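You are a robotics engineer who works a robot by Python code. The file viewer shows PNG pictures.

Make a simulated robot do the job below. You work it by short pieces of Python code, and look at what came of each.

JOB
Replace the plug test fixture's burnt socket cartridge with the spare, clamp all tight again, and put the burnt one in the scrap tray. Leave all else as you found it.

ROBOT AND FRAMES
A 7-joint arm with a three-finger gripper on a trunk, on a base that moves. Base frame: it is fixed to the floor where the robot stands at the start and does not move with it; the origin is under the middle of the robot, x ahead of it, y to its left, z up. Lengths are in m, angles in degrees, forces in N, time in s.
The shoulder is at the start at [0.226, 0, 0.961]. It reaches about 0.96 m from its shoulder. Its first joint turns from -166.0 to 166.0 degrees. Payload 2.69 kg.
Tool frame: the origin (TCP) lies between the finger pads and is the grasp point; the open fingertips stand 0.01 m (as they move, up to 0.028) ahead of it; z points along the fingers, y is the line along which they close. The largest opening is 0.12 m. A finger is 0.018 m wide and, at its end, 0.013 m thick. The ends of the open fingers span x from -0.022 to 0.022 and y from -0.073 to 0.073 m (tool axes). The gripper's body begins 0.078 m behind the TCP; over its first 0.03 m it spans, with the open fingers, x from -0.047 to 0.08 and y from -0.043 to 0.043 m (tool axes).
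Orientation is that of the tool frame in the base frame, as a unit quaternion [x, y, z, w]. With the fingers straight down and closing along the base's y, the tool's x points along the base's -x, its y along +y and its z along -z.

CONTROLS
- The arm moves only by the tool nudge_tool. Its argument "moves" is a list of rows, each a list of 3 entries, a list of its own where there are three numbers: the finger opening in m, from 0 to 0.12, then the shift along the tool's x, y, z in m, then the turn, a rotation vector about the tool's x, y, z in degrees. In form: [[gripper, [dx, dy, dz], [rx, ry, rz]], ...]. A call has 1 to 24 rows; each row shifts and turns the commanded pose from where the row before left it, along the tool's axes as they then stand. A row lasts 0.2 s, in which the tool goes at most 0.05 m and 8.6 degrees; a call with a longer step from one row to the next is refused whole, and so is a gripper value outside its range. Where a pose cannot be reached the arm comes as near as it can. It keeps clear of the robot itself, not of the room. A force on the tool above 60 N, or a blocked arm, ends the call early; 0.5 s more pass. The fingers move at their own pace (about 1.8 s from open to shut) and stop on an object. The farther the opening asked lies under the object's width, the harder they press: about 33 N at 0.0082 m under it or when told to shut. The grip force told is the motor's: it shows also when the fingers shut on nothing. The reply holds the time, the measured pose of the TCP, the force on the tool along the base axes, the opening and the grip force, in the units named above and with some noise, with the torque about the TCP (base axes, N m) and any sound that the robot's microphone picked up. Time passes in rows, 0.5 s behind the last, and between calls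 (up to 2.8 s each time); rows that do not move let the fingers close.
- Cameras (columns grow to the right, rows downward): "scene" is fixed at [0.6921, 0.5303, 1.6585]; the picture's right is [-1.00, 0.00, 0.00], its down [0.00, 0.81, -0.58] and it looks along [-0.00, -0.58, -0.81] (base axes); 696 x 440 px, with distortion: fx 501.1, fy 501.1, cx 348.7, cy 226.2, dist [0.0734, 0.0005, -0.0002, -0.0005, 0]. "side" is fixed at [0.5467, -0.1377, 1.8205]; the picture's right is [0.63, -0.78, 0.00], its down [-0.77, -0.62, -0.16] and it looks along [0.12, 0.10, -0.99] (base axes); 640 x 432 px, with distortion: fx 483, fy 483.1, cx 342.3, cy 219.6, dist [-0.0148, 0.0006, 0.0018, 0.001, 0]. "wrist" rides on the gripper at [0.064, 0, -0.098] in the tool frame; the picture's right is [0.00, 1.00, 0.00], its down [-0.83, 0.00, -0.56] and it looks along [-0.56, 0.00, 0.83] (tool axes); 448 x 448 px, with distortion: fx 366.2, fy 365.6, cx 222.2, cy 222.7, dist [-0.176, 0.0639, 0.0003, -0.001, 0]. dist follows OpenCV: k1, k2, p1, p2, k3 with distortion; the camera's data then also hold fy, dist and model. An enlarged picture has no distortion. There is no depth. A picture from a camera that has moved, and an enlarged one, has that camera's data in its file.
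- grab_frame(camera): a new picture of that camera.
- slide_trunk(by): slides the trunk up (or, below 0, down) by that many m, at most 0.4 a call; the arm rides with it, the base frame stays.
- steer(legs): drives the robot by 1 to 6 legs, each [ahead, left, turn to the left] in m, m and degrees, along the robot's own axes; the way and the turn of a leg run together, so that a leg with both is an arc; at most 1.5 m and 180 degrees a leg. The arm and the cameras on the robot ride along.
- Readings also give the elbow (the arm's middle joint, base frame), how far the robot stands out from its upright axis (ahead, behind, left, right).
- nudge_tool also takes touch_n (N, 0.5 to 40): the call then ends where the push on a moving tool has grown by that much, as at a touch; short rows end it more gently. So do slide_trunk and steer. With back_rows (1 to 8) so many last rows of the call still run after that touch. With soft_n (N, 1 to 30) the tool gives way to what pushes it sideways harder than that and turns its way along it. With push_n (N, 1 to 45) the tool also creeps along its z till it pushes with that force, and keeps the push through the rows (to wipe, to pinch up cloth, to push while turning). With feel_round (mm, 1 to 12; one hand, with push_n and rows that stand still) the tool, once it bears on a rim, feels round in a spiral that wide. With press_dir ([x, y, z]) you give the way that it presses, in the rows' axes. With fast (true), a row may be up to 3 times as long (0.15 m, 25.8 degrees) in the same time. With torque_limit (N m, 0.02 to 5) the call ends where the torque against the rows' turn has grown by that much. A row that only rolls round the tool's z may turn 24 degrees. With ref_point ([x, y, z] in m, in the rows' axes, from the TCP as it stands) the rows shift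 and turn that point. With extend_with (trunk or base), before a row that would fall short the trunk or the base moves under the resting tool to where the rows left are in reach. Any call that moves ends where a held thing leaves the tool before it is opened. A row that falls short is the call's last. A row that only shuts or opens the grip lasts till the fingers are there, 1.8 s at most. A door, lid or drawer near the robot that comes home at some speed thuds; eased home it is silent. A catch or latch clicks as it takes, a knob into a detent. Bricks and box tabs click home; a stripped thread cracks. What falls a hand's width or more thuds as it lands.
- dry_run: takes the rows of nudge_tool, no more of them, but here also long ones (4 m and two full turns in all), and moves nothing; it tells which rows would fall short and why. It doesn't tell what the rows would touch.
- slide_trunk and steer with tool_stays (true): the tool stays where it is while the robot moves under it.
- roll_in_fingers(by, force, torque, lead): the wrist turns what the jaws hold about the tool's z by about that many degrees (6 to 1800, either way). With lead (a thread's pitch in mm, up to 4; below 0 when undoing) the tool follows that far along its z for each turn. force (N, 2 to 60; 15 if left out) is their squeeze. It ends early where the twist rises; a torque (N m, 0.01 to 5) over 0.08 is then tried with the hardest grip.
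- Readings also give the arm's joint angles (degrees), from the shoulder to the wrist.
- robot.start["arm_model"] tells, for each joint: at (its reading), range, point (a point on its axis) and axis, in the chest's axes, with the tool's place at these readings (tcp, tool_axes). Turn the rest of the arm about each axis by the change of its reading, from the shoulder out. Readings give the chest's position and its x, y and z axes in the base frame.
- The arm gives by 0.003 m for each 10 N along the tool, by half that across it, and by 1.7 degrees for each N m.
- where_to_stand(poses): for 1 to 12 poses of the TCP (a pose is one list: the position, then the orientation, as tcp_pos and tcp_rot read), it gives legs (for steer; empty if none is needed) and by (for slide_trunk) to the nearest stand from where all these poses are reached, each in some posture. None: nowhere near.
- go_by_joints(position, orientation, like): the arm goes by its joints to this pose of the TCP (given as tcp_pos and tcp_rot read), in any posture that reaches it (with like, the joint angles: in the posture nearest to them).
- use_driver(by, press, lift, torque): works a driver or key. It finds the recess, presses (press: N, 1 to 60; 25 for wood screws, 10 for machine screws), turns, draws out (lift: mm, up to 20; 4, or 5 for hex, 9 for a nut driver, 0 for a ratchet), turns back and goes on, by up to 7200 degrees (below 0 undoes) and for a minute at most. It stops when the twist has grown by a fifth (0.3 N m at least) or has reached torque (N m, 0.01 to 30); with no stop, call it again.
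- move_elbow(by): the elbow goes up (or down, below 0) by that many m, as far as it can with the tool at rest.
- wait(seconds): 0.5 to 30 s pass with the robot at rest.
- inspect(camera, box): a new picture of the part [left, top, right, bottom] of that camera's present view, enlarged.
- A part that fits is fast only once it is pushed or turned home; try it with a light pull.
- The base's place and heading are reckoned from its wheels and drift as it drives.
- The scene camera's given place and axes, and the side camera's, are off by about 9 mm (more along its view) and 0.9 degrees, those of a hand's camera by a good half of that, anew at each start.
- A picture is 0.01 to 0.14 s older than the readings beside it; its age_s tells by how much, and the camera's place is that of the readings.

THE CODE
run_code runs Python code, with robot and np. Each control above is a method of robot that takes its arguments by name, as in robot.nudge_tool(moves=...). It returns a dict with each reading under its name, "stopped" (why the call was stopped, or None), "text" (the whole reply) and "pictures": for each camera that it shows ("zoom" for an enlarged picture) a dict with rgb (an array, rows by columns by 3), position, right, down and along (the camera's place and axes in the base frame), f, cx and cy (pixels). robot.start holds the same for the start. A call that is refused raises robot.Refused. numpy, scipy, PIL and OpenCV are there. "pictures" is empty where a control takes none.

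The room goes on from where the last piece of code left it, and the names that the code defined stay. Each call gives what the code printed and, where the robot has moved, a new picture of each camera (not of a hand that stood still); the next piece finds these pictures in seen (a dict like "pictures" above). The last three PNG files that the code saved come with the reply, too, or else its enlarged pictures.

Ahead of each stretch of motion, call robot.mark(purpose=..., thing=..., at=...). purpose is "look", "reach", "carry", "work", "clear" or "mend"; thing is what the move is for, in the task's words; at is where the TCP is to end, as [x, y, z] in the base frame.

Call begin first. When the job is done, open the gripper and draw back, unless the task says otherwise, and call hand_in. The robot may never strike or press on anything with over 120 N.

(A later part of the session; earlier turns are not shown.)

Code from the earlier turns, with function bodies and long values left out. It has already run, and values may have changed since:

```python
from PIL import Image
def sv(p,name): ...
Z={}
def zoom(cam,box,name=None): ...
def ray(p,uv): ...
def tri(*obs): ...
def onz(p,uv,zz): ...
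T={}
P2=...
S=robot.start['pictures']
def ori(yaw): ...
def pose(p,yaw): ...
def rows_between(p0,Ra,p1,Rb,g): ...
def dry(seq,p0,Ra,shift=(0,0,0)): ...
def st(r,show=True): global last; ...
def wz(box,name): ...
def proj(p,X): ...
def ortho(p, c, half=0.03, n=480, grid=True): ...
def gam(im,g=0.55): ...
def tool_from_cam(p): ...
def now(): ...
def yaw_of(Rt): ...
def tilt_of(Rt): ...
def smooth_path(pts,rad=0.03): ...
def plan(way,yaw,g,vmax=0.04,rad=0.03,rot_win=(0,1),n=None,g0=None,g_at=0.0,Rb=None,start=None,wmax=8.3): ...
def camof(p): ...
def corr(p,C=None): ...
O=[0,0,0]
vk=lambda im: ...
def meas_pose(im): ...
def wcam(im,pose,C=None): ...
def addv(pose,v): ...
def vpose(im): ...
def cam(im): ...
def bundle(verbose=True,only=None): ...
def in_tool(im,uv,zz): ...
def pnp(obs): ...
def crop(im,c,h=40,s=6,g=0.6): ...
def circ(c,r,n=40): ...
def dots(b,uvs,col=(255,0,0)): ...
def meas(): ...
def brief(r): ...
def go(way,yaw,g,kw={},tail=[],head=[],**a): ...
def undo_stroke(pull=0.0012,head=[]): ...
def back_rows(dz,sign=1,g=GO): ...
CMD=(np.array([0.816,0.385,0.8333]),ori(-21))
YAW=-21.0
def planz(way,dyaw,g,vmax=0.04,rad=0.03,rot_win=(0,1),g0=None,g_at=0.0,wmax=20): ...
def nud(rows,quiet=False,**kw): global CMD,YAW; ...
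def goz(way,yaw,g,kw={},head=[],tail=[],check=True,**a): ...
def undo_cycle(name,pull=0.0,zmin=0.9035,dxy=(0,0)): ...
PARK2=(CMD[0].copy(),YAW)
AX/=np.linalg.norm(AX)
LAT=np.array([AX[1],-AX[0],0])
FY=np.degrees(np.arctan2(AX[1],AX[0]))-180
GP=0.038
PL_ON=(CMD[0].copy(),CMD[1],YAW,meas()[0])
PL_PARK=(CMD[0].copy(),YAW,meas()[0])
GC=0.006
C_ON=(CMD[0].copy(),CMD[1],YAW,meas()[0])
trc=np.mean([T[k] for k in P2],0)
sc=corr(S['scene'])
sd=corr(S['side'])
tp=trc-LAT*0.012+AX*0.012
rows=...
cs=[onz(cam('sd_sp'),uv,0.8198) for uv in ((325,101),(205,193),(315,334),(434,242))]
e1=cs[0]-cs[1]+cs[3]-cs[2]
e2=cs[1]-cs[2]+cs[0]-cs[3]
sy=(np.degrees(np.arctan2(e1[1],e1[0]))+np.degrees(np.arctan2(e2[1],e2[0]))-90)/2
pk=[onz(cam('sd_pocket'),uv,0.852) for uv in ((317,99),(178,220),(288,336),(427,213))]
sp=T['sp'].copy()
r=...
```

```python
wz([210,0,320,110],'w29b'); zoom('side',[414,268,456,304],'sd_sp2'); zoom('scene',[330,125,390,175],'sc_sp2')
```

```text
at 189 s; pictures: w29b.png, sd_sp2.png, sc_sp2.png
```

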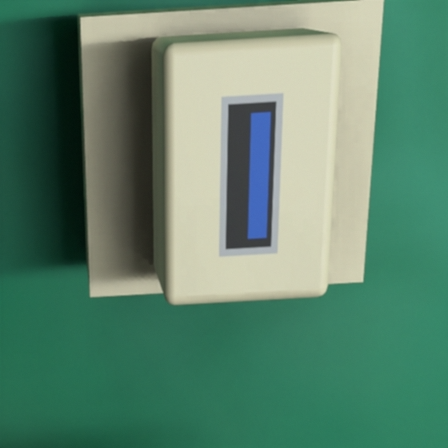

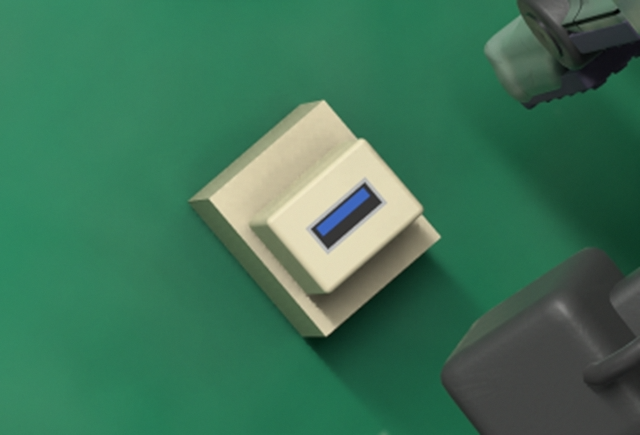

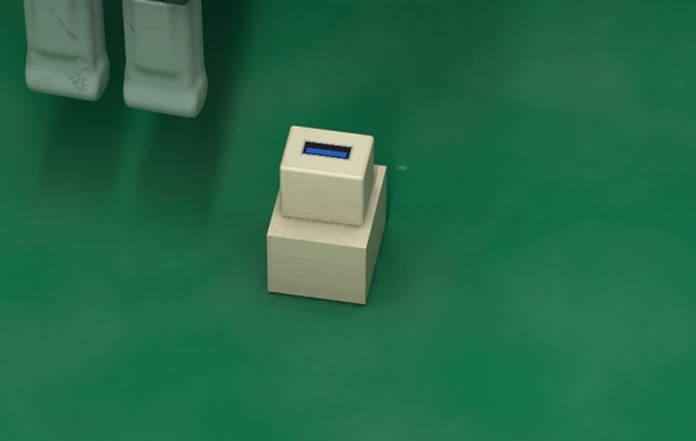

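```python
print(tri((cam('w29b'),(251,175)),(cam('sd_sp2'),(346,216)),(cam('sc_sp2'),(327,150.5))))
a=onz(cam('w29b'),(251,175),0.8382); b=onz(cam('sd_sp2'),(346,216),0.8382); print(a,b)
def rect_yaw(cs):
    e1=cs[0]-cs[1]+cs[3]-cs[2]; e2=cs[1]-cs[2]+cs[0]-cs[3]
    return np.degrees(np.arctan2(e1[1],e1[0])),np.degrees(np.arctan2(e2[1],e2[0]))-90,np.linalg.norm(e1)/2,np.linalg.norm(e2)/2
y1=rect_yaw([onz(cam('sd_sp2'),uv,0.82) for uv in ((324,100),(209,200),(326,336),(441,236))])
y2=rect_yaw([onz(cam('w29b'),uv,0.82) for uv in ((363,282),(384,-1),(80,16),(90,297))])
print(y1,y2)
sp=0.7*a+0.3*b; sy=float(np.mean(y1[:2]+y2[:2]))
robot.mark(purpose='reach',thing='spare socket cartridge',at=[sp[0],sp[1],0.852])
r=goz([[sp[0],sp[1],0.879],[sp[0],sp[1],0.872]],sy,0.032,rad=0.01,wmax=8.4,vmax=0.02)
wz([140,90,300,250],'w30a'); print(proj(cam('w30a'),sp))
```

```text
(array([ 0.681 , -0.2783,  0.8381]), [0.2, 0.2, 0.1])
[ 0.6809 -0.2782  0.8382] [ 0.681  -0.2785  0.8382]
(np.float64(-11.246749358538265), np.float64(-11.260461600075814), np.float64(0.026176272753973072), np.float64(0.029873936167121258)) (np.float64(-11.584253848663495), np.float64(-11.69378778819872), np.float64(0.02628405972543863), np.float64(0.03029674630992817))
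rows 6
clock: 190.2 | wrist_force: [-1.2, 0.6, 0.4] | ft_torque: [0.03, 0.02, 0.0] | opening: 0.032 | gripper_force: 0.0 | joint angles: [106.2, 99.8, -69.6, 126.2, -69.9, 100.2, -145.3]
   meas [ 0.6808 -0.2771  0.8731] yaw -11.39 tilt [ 0.11 -0.13]  meas-cmd mm [-0.2  1.2  1.1] elbow z 1.0319
[212.1912 271.6359]
at 190 s; pictures: scene, wrist, side, w30a.png
```

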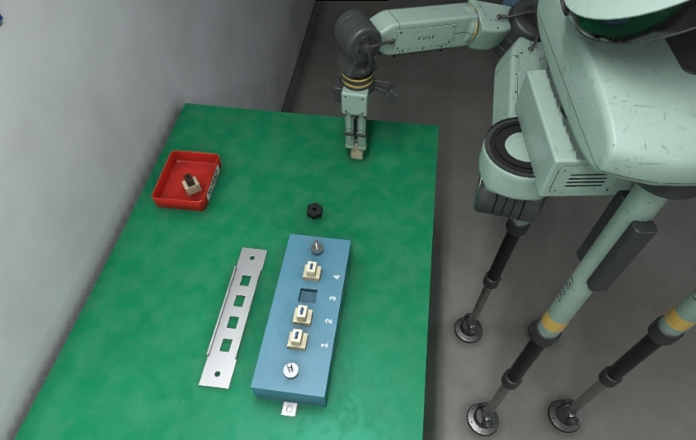

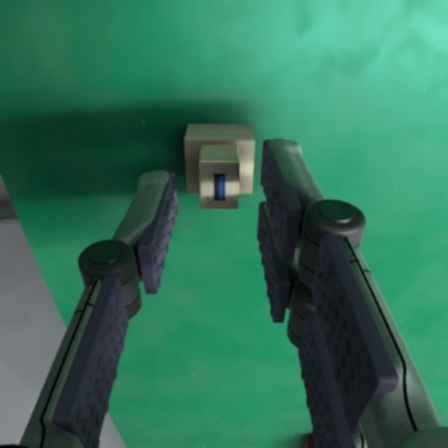

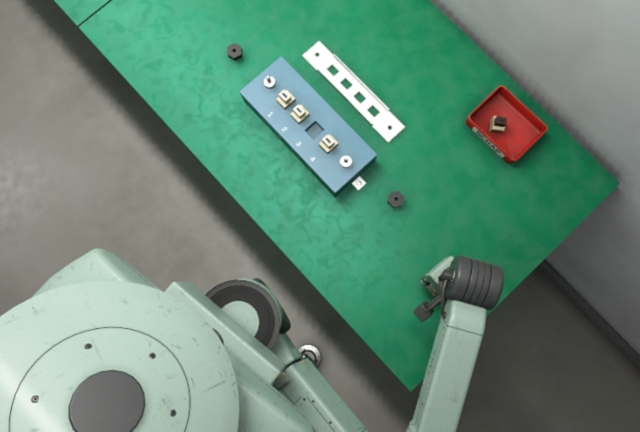

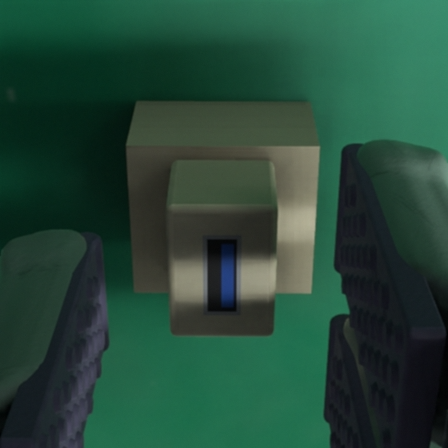

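```python
print(in_tool('w30a',(222.5,275.5),0.8382))
r=goz([[sp[0]+0.0003,sp[1],0.8515]],YAW,0.027,vmax=0.012,tail=[[GC,O,O],[GC,O,O]])
wz([140,130,300,290],'w31a')
Image.fromarray(gam(np.hstack([Z['w27a']['rgb'],Z['w31a']['rgb']]),0.7)).save('o.png')
```

```text
(array([ 0.6819, -0.2769,  0.8382]), array([-0.001 ,  0.0005,  0.0349]))
rows 4
clock: 192.1 | wrist_force: [-0.2, 0.2, -0.6] | mean force: [0.16, 0.21, -0.13] | ft_torque: [-0.02, 0.02, 0.03] | opening: 0.016 | gripper_force: 28.8 | joint angles: [106.2, 98.3, -72.1, 127.5, -72.4, 98.8, -144.8]
   meas [ 0.6811 -0.2764  0.8511] yaw -11.44 tilt [ 0.1  -0.13]  meas-cmd mm [-0.2  1.9 -0.4] elbow z 1.0201
at 192 s; pictures: scene, wrist, side, w31a.png, o.png
```

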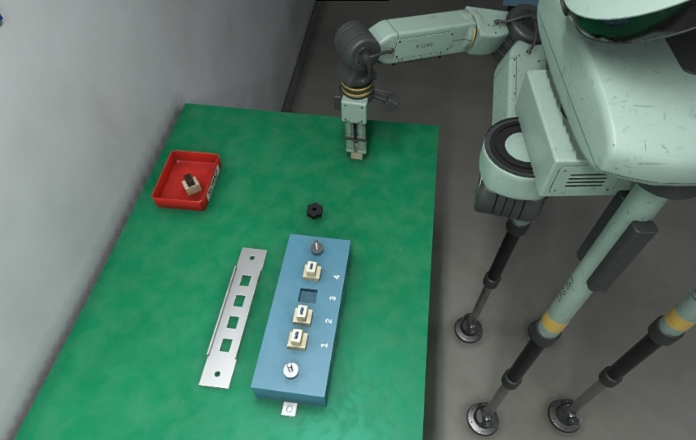

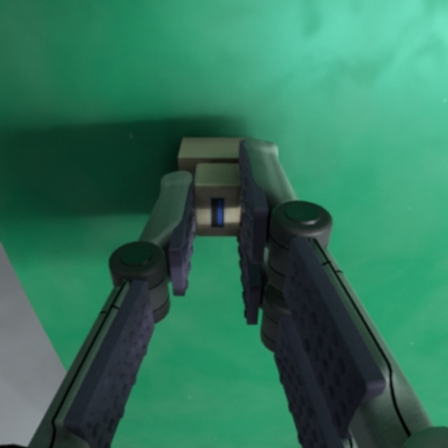

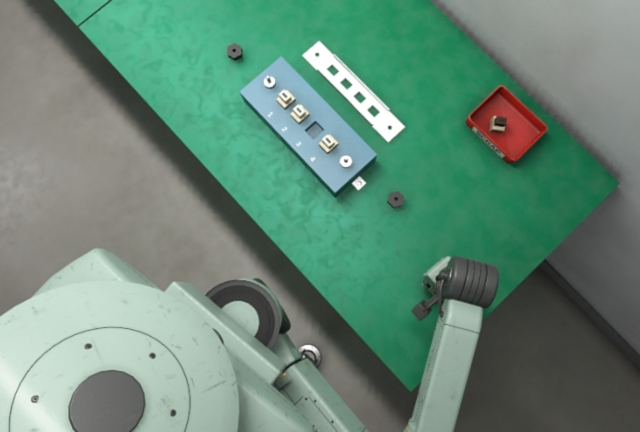

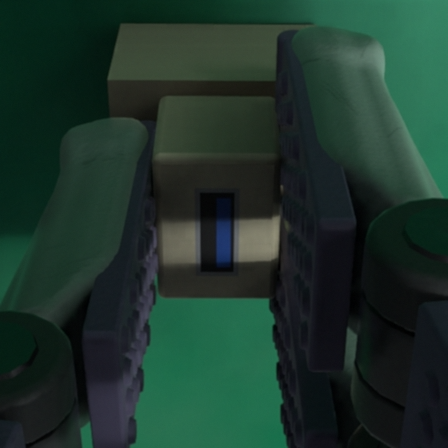

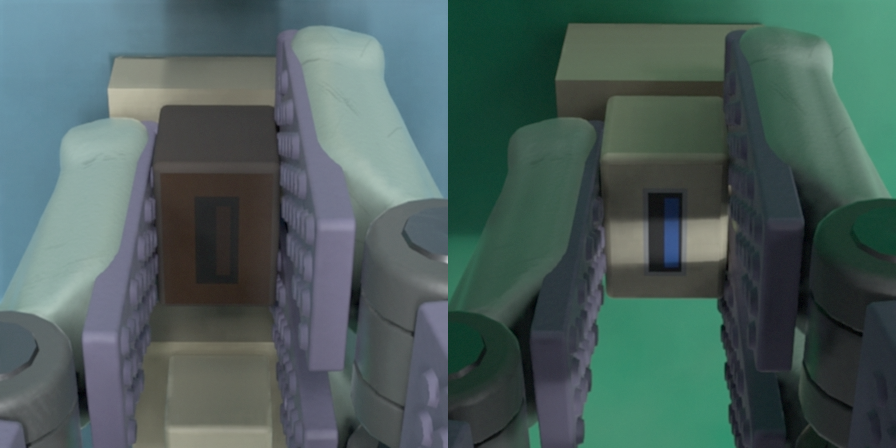

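```python
t=C_ON[0]-AX*0.0011+LAT*0.0003
robot.mark(purpose='carry',thing='spare socket cartridge, into pocket 3',at=[t[0],t[1],0.8945])
c=CMD[0]
r=goz([[c[0],c[1],0.955],[t[0],t[1],0.975],[t[0],t[1],0.9205]],FY,GC,rad=[0.07,0.03],wmax=8.4,rot_win=(0.08,0.85))
wz([140,90,300,250],'w32a'); wz([140,0,300,160],'w32b')
Image.fromarray(np.hstack([Z['w28a']['rgb'],Z['w32a']['rgb']])).save('o.png')
```

```text
rows 16
clock: 195.7 | wrist_force: [-0.3, 0.5, -0.7] | ft_torque: [-0.01, -0.03, -0.01] | opening: 0.016 | gripper_force: 29.3 | joint angles: [40.7, 112.8, -72.4, 115.9, -61.7, 94.7, -1.8]
   meas [0.7748 0.1197 0.9197] yaw -98.43 tilt [-0.26  0.04]  meas-cmd mm [-1.3  2.3 -0.8] elbow z 1.109
at 196 s; pictures: scene, wrist, side, w32a.png, w32b.png, o.png
```

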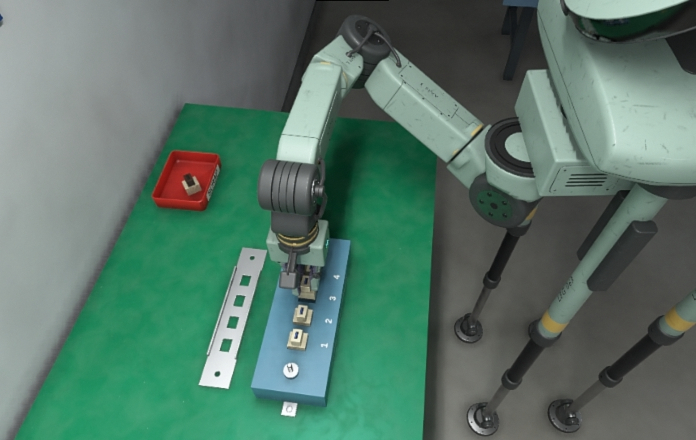

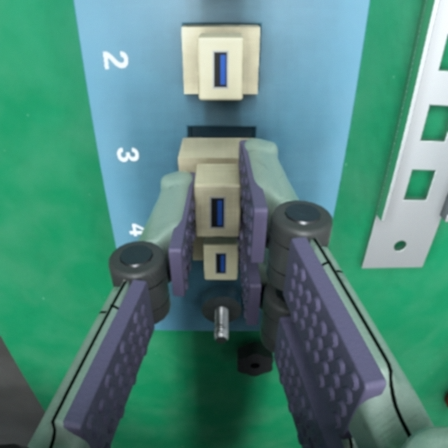

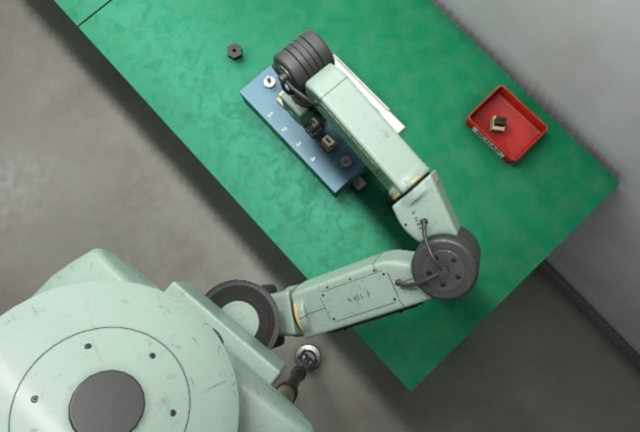

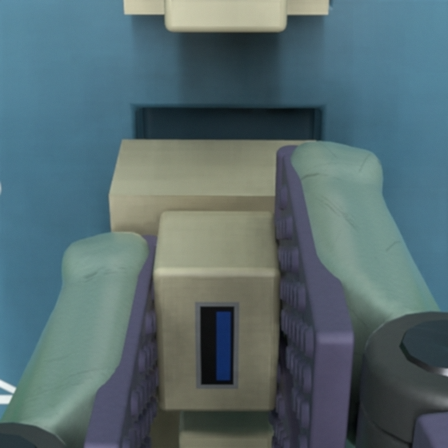

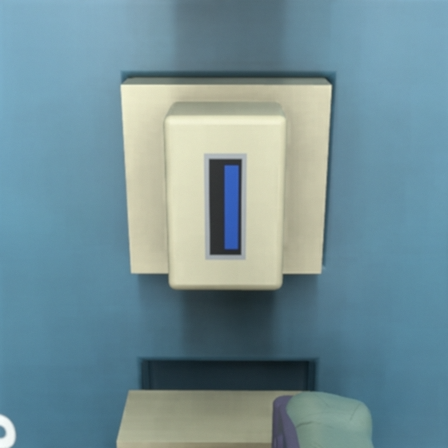

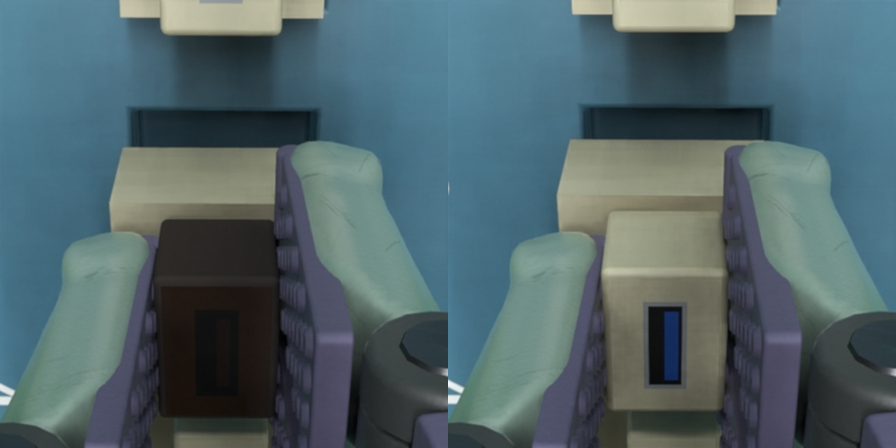

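```python
def pocket_off(im,L,Rr,B,drop=0.0524):
    pz=vpose(im)[0][2]
    a=onz(cam(im),L,0.852); b=onz(cam(im),Rr,0.852); pkc=(a+b)/2-AX*0.01425
    c=onz(cam(im),B,pz-drop); cc=c+LAT*0.015-AX*0.013
    d=pkc-cc; print(im,'pocket',pkc,'w',np.linalg.norm(a-b),'cart',cc,'need along,lat mm',round(d@AX*1000,2),round(d@LAT*1000,2)); return d
pocket_off('w28a',(127,106.5),(321,107.5),(122,148),0.052)
d=pocket_off('w32a',(133,103.5),(326.5,104.5),(121.5,140))
```

```text
w28a pocket [0.7762 0.118  0.852 ] w 0.03246674554786968 cart [0.7754 0.1179 0.8671] need along,lat mm 0.2 0.79
w32a pocket [0.776  0.1192 0.852 ] w 0.03245457622583719 cart [0.7744 0.1201 0.8673] need along,lat mm -0.7 1.75
at 196 s; pictures: none, as the robot has not moved
```

```python
t=CMD[0]-AX*0.0005+LAT*0.0013; t[2]=0.908
r=goz([t],FY,GC,vmax=0.007)
wz([140,90,300,250],'w33a'); wz([165,120,225,180],'w33z')
```

```text
rows 2
clock: 196.5 | wrist_force: [-0.4, 0.4, -0.4] | ft_torque: [-0.01, 0.0, 0.01] | opening: 0.016 | gripper_force: 28.8 | joint angles: [40.6, 112.0, -73.7, 116.5, -62.9, 93.7, -1.8]
   meas [0.7781 0.1182 0.907 ] yaw -98.38 tilt [-0.22 -0.03]  meas-cmd mm [ 0.9  1.6 -1. ] elbow z 1.102
at 197 s; pictures: scene, wrist, side, w33a.png, w33z.png
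```

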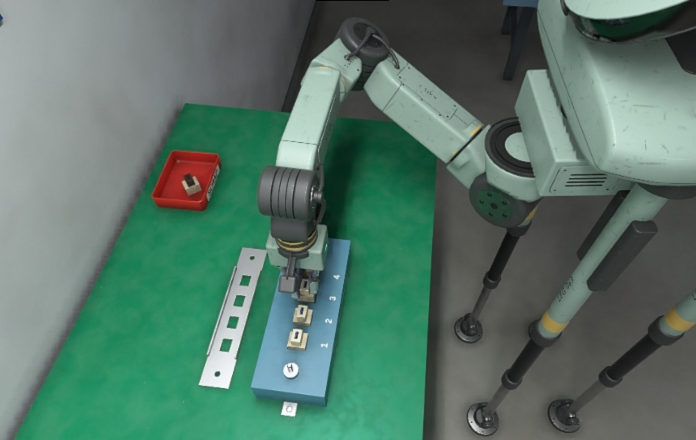

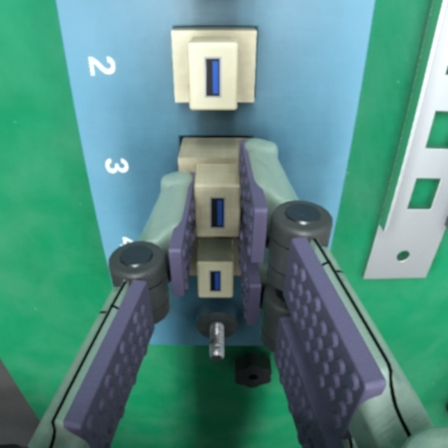

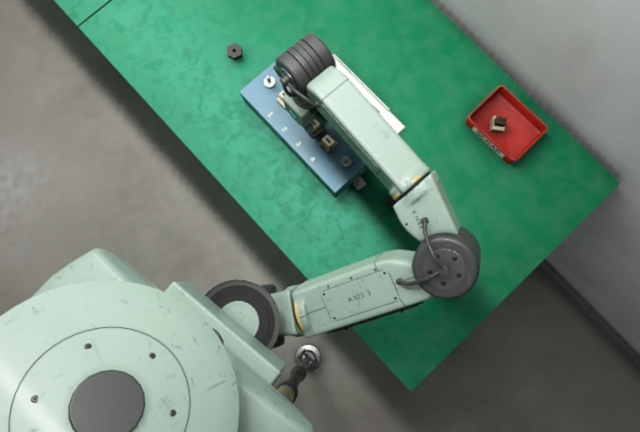

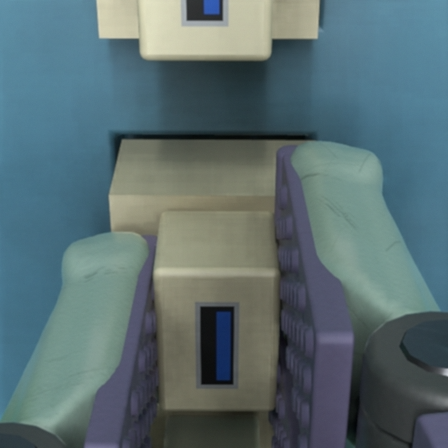

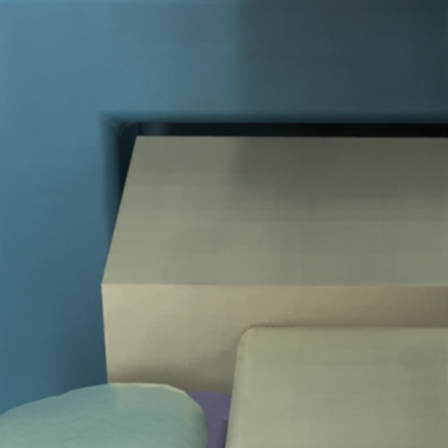

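```python
d=pocket_off('w33a',(108.5,130),(318,131),(121.5,139.5))
```

```text
w33a pocket [0.7769 0.1181 0.852 ] w 0.03289738062245094 cart [0.7778 0.1187 0.8546] need along,lat mm -0.72 -0.8
at 197 s; pictures: none, as the robot has not moved
```

```python
rows=[[GC,[-0.0006,-0.0006,0.001],O]]+[[GC,[0,0,0.0015],O]]*2+[[GC,[0,0,0.002],O]]*7
r=nud(rows,touch_n=6)
wz([140,130,300,290],'w34a'); wz([100,0,340,240],'w34b'); zoom('scene',[280,265,335,320],'sc_ins')
```

```text
clock: 199.1 | wrist_force: [1.2, 1.0, 0.7] | ft_torque: [0.03, -0.08, -0.02] | opening: 0.016 | gripper_force: 28.8 | joint angles: [40.9, 111.2, -74.7, 118.0, -64.2, 92.5, -1.4] | stopped in row 10: the force on the tool changed by as much as was asked; the commanded pose now lies on the row's line, as far along as the tool got
   meas [0.7761 0.1181 0.895 ] yaw -98.24 tilt [0.06 0.19]  meas-cmd mm [-0.5  1.9  0. ] elbow z 1.0992
at 199 s; pictures: scene, wrist, side, w34a.png, w34b.png, sc_ins.png
```

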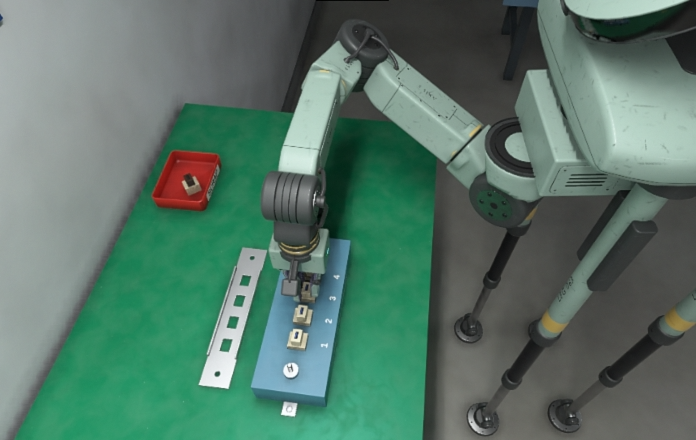

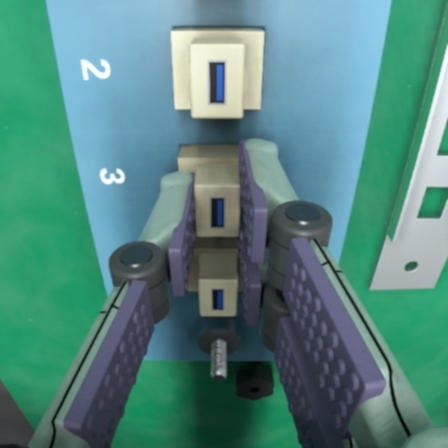

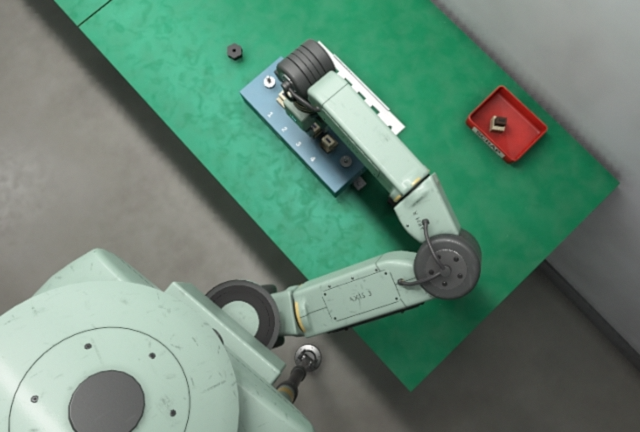

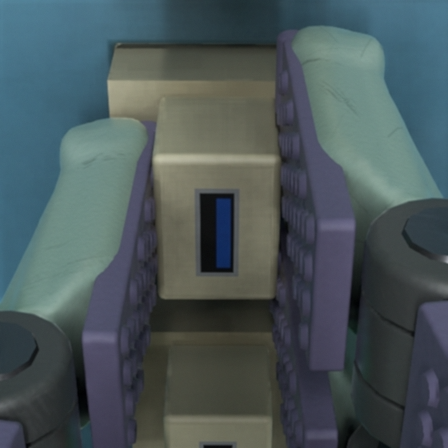

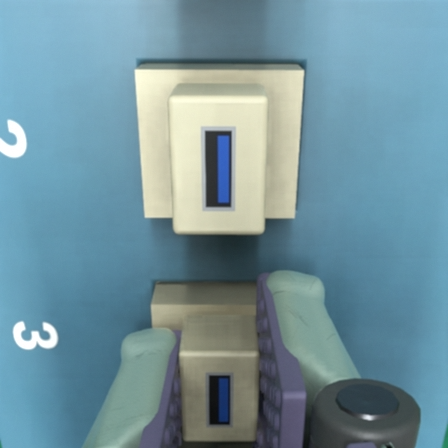

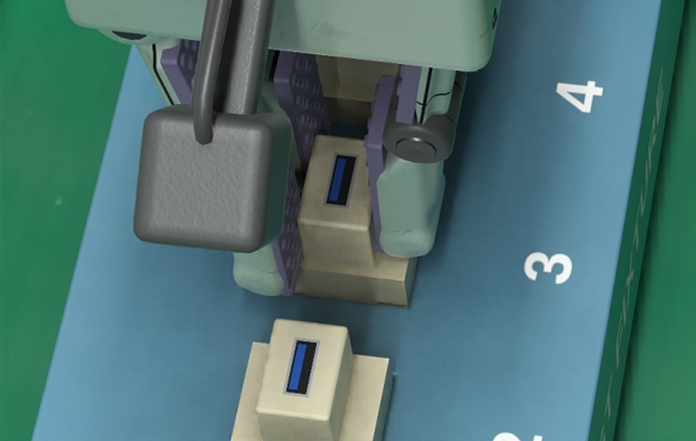

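```python
c=CMD[0].copy()
robot.mark(purpose='clear',thing='spare cartridge in pocket 3',at=[c[0],c[1],0.935])
r=nud([[GC,[0,0,0.001],O],[0.03,O,O]],quiet=True)
pp_=PL_PARK[0]
robot.mark(purpose='reach',thing='clamp plate on the bench',at=[pp_[0],pp_[1],0.8305])
r=goz([[c[0],c[1],0.945],[pp_[0],pp_[1],0.935],[pp_[0],pp_[1],0.852]],FY,0.064,rad=[0.025,0.045],vmax=0.03,g0=0.03,g_at=0.12)
wz([100,20,340,260],'w35a'); zoom('scene',[280,255,335,330],'sc_open3'); zoom('side',[270,85,345,160],'sd_open3')
```

```text
rows 11
clock: 202.4 | wrist_force: [0.1, -0.9, 0.2] | ft_torque: [-0.06, 0.04, 0.01] | opening: 0.064 | gripper_force: 0.1 | joint angles: [31.1, 105.8, -85.8, 94.3, -73.9, 92.7, -17.7]
   meas [0.9139 0.1209 0.8516] yaw -98.24 tilt [0.11 0.17]  meas-cmd mm [ 0.5  0.1 -0.4] elbow z 1.0591
at 202 s; pictures: scene, wrist, side, w35a.png, sc_open3.png, sd_open3.png
```

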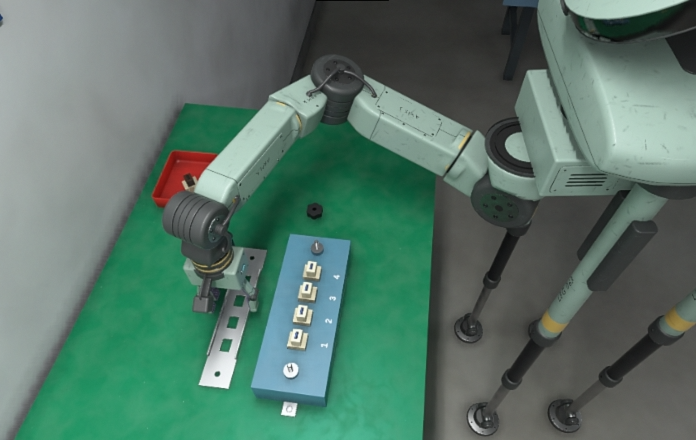

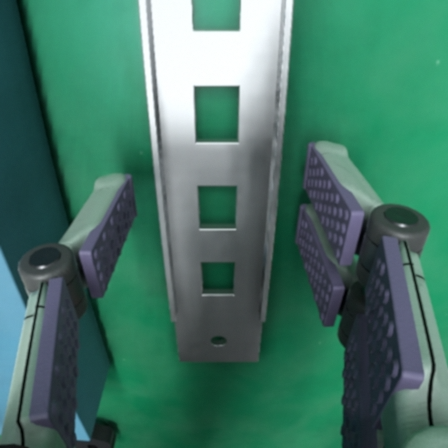

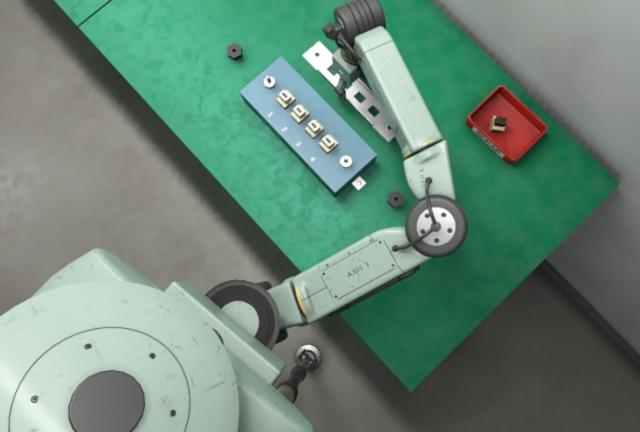

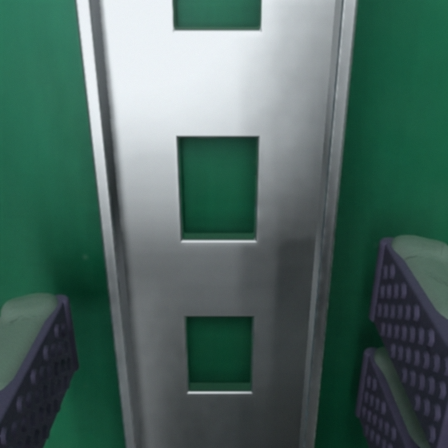

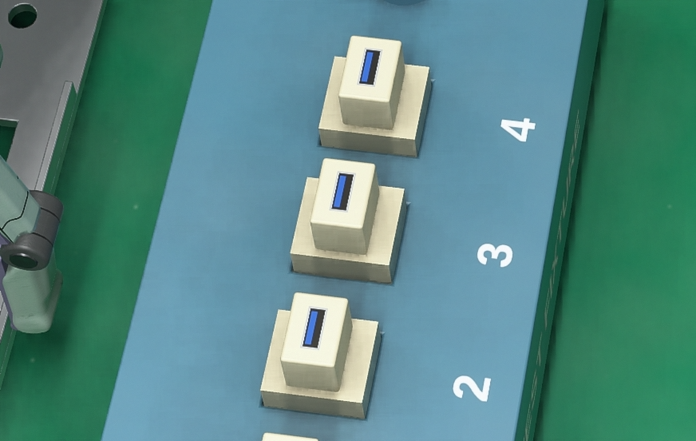

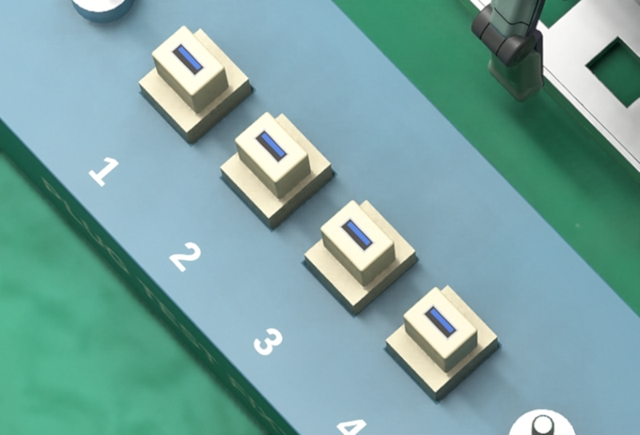

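```python
r=goz([[pp_[0]-0.0003,pp_[1]+0.0005,0.831]],FY,0.062,vmax=0.012,tail=[[GP,O,O],[GP,O,O]])
wz([100,20,340,260],'w36a'); wz([110,220,330,440],'w36b')
t=PL_ON[0].copy()
robot.mark(purpose='carry',thing='clamp plate, back onto the studs',at=[t[0],t[1],0.894])
c=CMD[0].copy()
if abs(r['opening']-0.052)<0.001:
    r=goz([[c[0],c[1],0.945],[t[0],t[1],0.945],[t[0],t[1],0.9225]],FY,GP,rad=[0.035,0.02],vmax=0.028)
    wz([100,20,340,260],'w37a'); wz([110,220,330,440],'w37b'); zoom('scene',[265,345,325,400],'sc_s1b')
    Image.fromarray(np.vstack([np.hstack([Z['w23a']['rgb'],Z['w37a']['rgb']]),np.hstack([Z['w23b']['rgb'],Z['w37b']['rgb']])])).save('o.png')
```

```text
rows 4
clock: 204.1 | wrist_force: [0.6, -0.8, 0.7] | mean force: [1.39, 0.17, 0.86] | ft_torque: [-0.11, -0.07, 0.01] | opening: 0.0521 | gripper_force: 32.1 | joint angles: [31.0, 104.4, -87.3, 95.4, -75.4, 91.1, -17.1]
   meas [0.9137 0.1219 0.8315] yaw -98.26 tilt [0.07 0.14]  meas-cmd mm [0.6 0.6 0.5] elbow z 1.0483
rows 12
clock: 206.8 | wrist_force: [0.3, -0.1, -2.4] | ft_torque: [0.0, 0.01, 0.01] | opening: 0.0521 | gripper_force: 32.9 | joint angles: [35.6, 110.0, -71.7, 113.3, -64.2, 97.7, 0.8]
   meas [0.7798 0.1405 0.9222] yaw -98.26 tilt [-0.    0.04]  meas-cmd mm [-0.1  0.6 -0.3] elbow z 1.0929
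at 207 s; pictures: scene, wrist, side, w37b.png, sc_s1b.png, o.png
```

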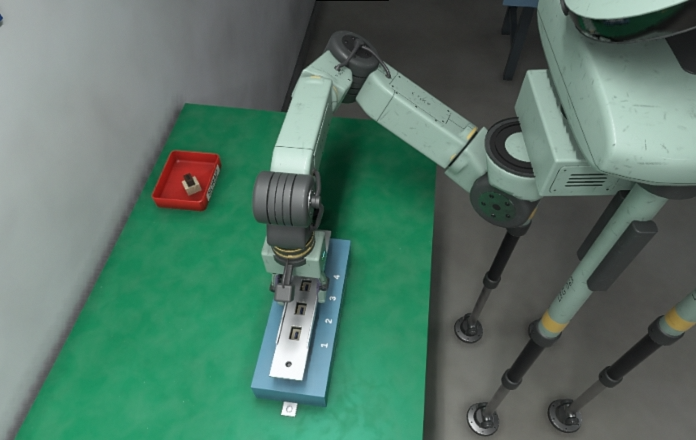

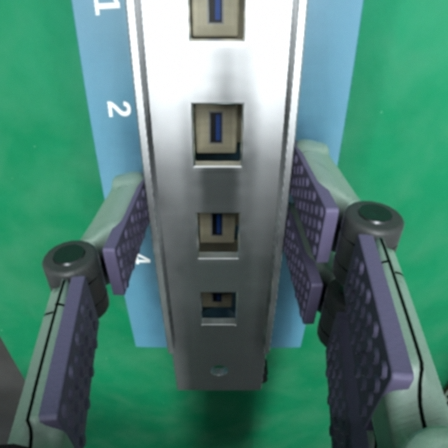

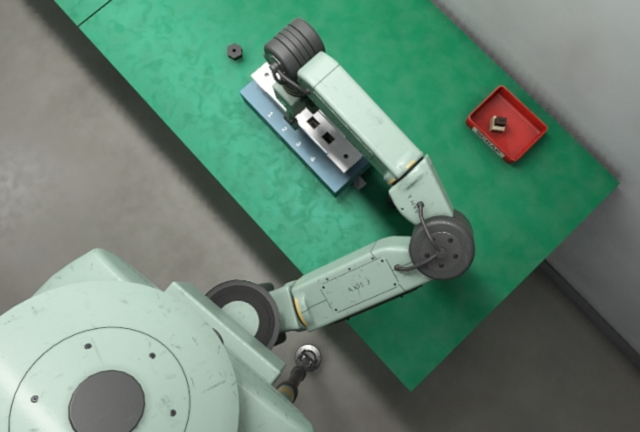

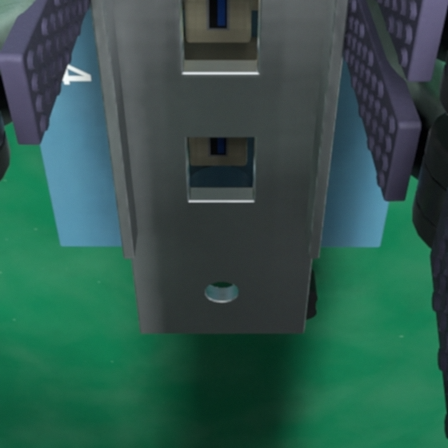

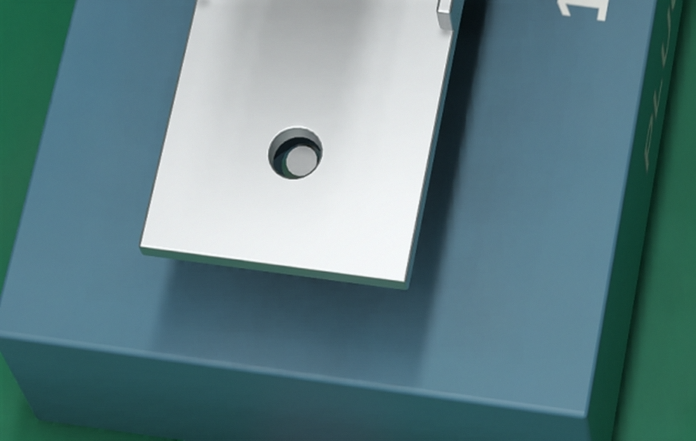

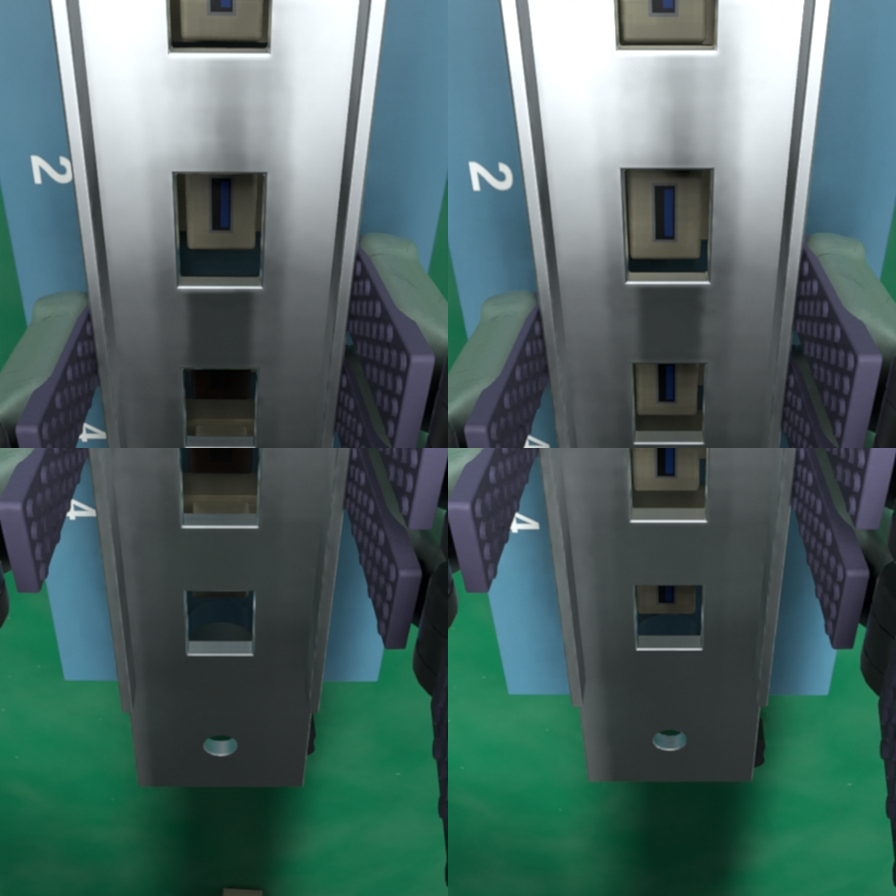

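```python
def al(d): return (round(d@AX*1000,2),round(d@LAT*1000,2))
zt=0.8938
print('scene hole1 need',al(onz(cam('sc_s1b'),(302,161),0.8854)-onz(cam('sc_s1b'),(295.5,152.5),zt)))
pnp([('box--','w37b',(60,247)),('box+-','w37b',(381,248)),(T['c2']+AX*0.0006,'w37a',(217,212))])
pnp([('box--','w22b',(45,313)),('box+-','w22b',(397,314)),('s2','w22b',(220.5,355)),(T['c2']+AX*0.0006,'w22a',(221,261))])
zt=vpose('w37b')[0][2]-(vpose('w22b')[0][2]-0.8676)-0.0016; print(zt)
print('before: hole2',al(T['s2']-onz(cam('w22b'),(220.5,297.5),0.8676)),'win2',al(T['c2']-np.mean([onz(cam('w22a'),u,0.8676) for u in ((172,171),(268,172),(263,287),(177,287))],0)))
print('now: hole2',al(T['s2']-onz(cam('w37b'),(221.5,292.5),zt)),'win2',al(T['c2']-np.mean([onz(cam('w37a'),u,zt) for u in ((172,168),(267,168),(262,283),(177,282))],0)))
zoom('side',[250,60,290,94],'sd_h1'); zoom('side',[326,140,366,174],'sd_h2')
print(proj(cam('sd_h1'),[*T['s1'][:2],zt]),proj(cam('sd_h2'),[*T['s2'][:2],zt]))
```

```text
scene hole1 need (np.float64(-1.42), np.float64(-0.03))
pnp [0.7805 0.1404 0.9215] yaw -98.30 [0.0176 0.2221] corr [ 0.74 -0.09 -0.75] res [ 1.3  0.1 -1.6 -0.7  0.8  0. ]
pnp [0.7796 0.1404 0.8944] yaw -98.11 [0.0712 0.0414] corr [ 0.4  -0.59  0.45] res [ 1.7 -0.7 -2.1 -1.4  0.   3.   0.5 -0.4]
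0.8931050507225681
before: hole2 (np.float64(-0.75), np.float64(0.13)) win2 (np.float64(-0.79), np.float64(0.38))
now: hole2 (np.float64(-1.55), np.float64(-0.7)) win2 (np.float64(-1.22), np.float64(-0.49))
[286.0725 195.3211] [320.5446 217.8519]
at 207 s; pictures: sd_h1.png, sd_h2.png
```

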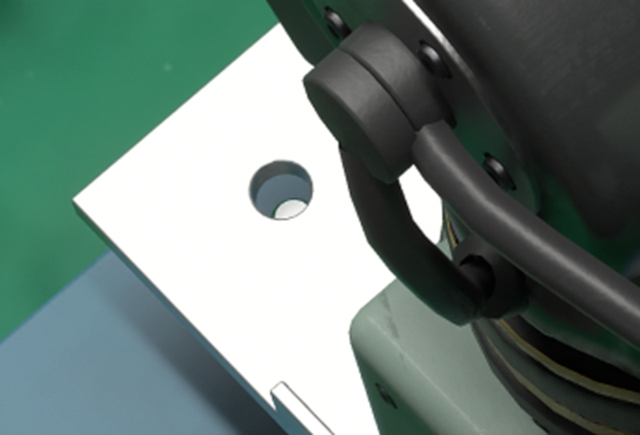

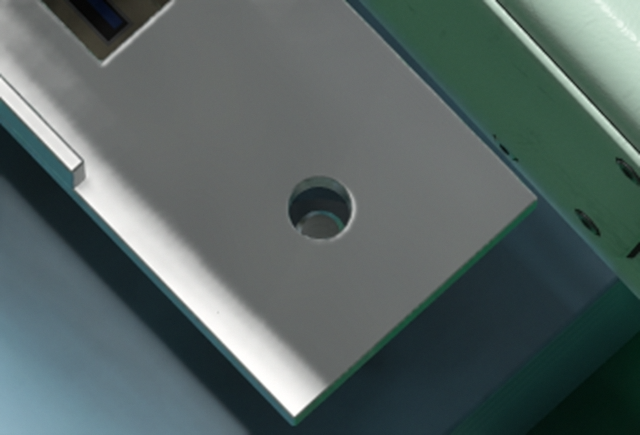

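```python
rows=[[GP,[-0.001,-0.0004,0.001],[0,0,0.19]]]+[[GP,[0,0,0.0015],O]]*8+[[GP,[0,0,0.0025],O]]*7
r=nud(rows,touch_n=6)
wz([100,20,340,260],'w38a'); wz([110,220,330,440],'w38b'); zoom('scene',[265,345,325,400],'sc_s1c')
```

```text
clock: 210.6 | wrist_force: [-0.1, -0.5, -1.2] | ft_torque: [0.03, -0.02, -0.05] | opening: 0.0521 | gripper_force: 32.7 | joint angles: [36.1, 108.5, -73.9, 115.8, -66.4, 95.5, 1.7] | stopped in row 16: the force on the tool changed by as much as was asked; the commanded pose now lies on the row's line, as far along as the tool got
   meas [0.7792 0.1401 0.8977] yaw -98.25 tilt [0.03 0.12]  meas-cmd mm [-0.1  1.2 -0. ] elbow z 1.0823
at 211 s; pictures: scene, wrist, side, w38a.png, w38b.png, sc_s1c.png
```

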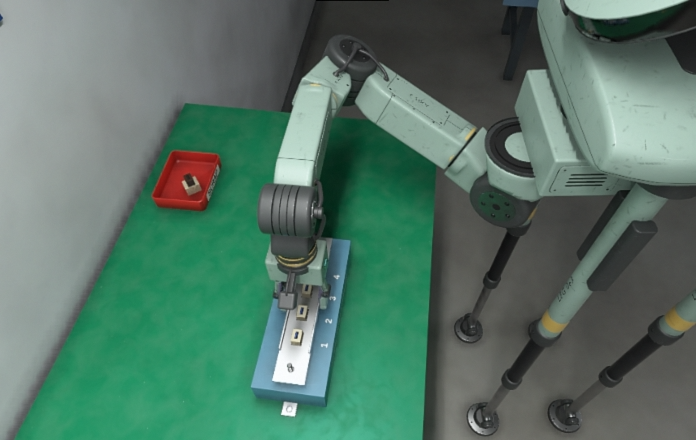

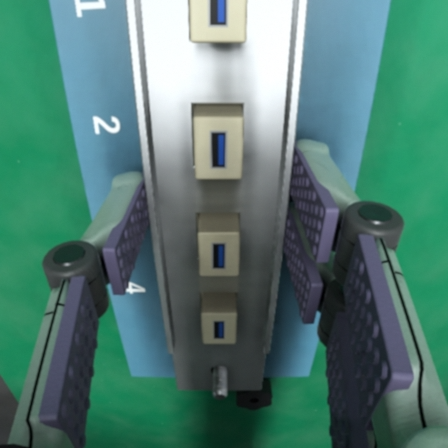

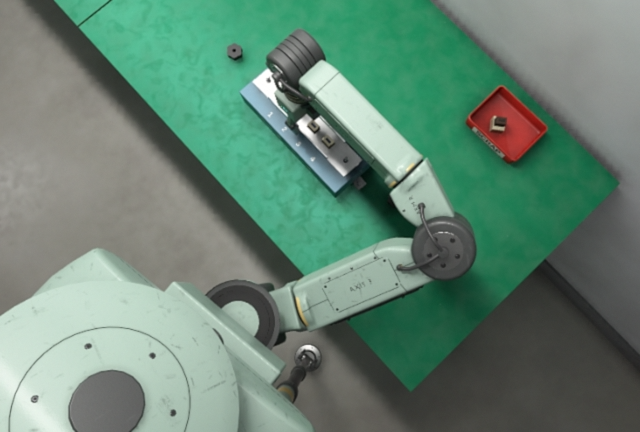

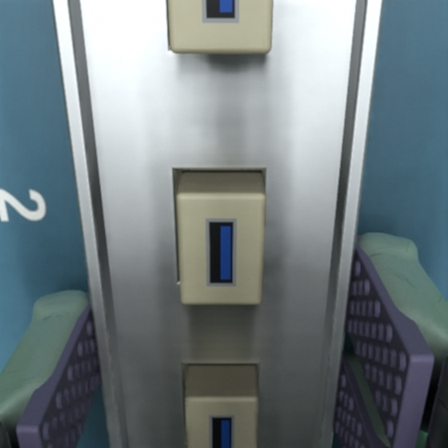

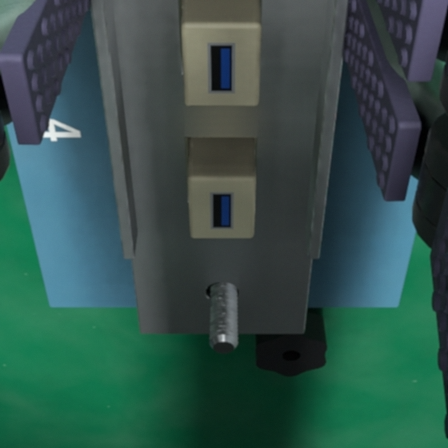

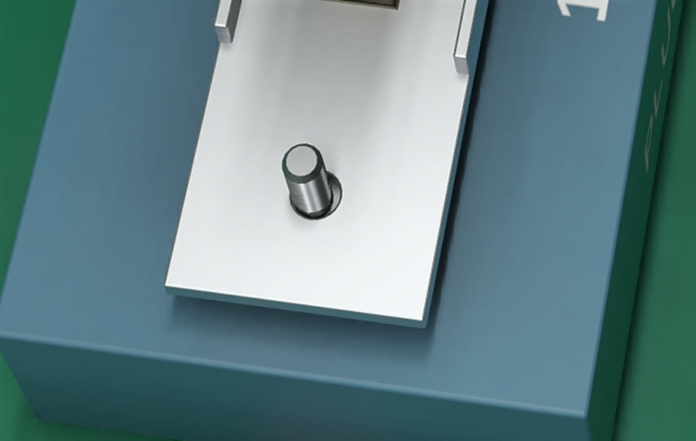

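```python
W,o=in_tool('w20a',(221,221.5),0.8194); print(W,o)
c=CMD[0].copy()
robot.mark(purpose='clear',thing='clamp plate on the studs',at=[c[0],c[1],0.935])
r=nud([[GP,[0,0,0.0015],O],[0.064,O,O]],quiet=True)
t=PARK2[0]+ori(PARK2[1]).apply([o[0],o[1],0])
robot.mark(purpose='reach',thing='clamp knob on the bench, socket 4 end',at=[t[0],t[1],0.834])
r=goz([[c[0],c[1],0.95],[t[0],t[1],0.945],[t[0],t[1],0.857]],-98.2,0.046,rad=[0.025,0.045],g0=0.064,g_at=0.12,wmax=8.4)
wz([140,90,300,250],'w39a'); zoom('side',[238,52,378,192],'sd_pl1')
```

```text
[ 0.7745 -0.102   0.8194] [0.0015 0.0004 0.0143]
rows 12
clock: 214.1 | wrist_force: [0.3, -0.7, 0.9] | ft_torque: [-0.02, -0.02, 0.0] | opening: 0.0457 | gripper_force: 0.1 | joint angles: [75.4, 103.3, -74.5, 125.5, -70.0, 94.6, -29.2]
   meas [ 0.7751 -0.1043  0.857 ] yaw -98.26 tilt [-0.24 -0.09]  meas-cmd mm [-0.6 -0.7 -0. ] elbow z 1.0499
at 214 s; pictures: scene, wrist, side, w39a.png, sd_pl1.png
```

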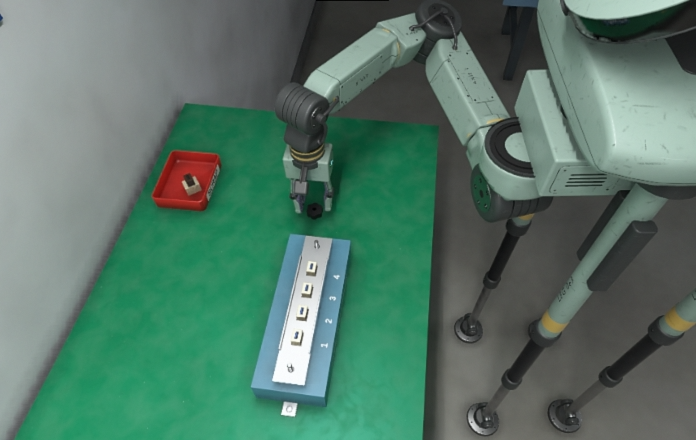

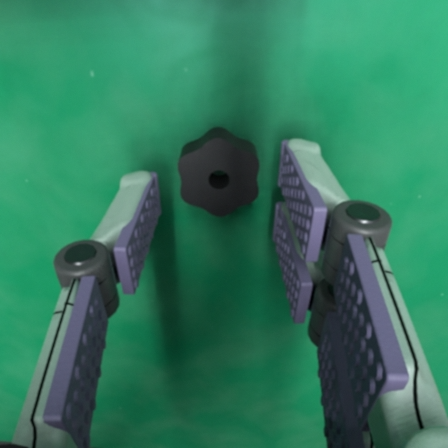

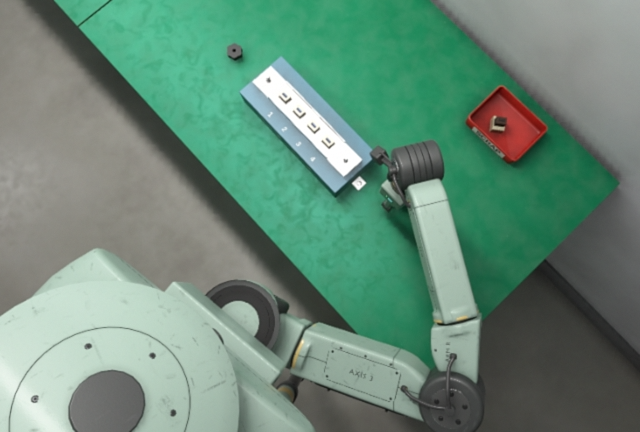

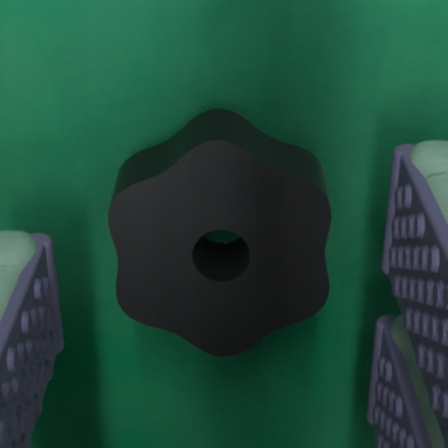

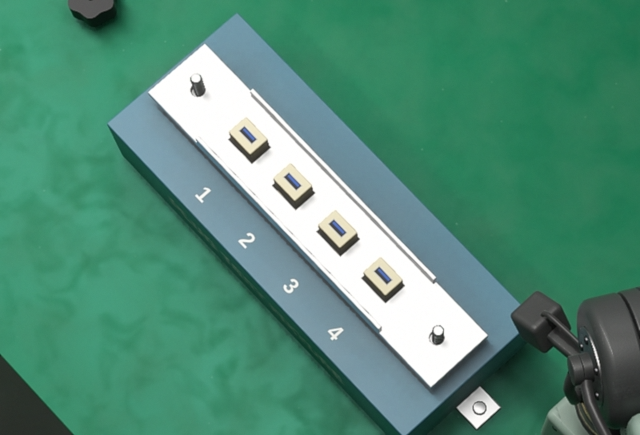

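```python
W,o=in_tool('w39a',(221,255.5),0.8194); print(W,o)
d=W-vpose('w39a')[0]; t=CMD[0]+0.6*d; t[2]=0.834
r=goz([t],YAW,0.044,vmax=0.012,tail=[[0.024,O,O],[0.024,O,O]])
wz([140,130,300,290],'w40a')
```

```text
[ 0.7753 -0.1034  0.8194] [0.001  0.0003 0.0376]
rows 4
clock: 216.0 | wrist_force: [-0.4, -0.1, 0.0] | mean force: [-0.42, 0.14, 0.04] | ft_torque: [-0.02, -0.02, -0.02] | opening: 0.0341 | gripper_force: 29.8 | joint angles: [75.1, 102.0, -77.3, 126.9, -72.6, 92.9, -28.4]
   meas [ 0.7752 -0.1015  0.8323] yaw -98.27 tilt [-0.34 -0.04]  meas-cmd mm [-0.5  1.5 -1.7] elbow z 1.0403
at 216 s; pictures: scene, wrist, side, w40a.png
```

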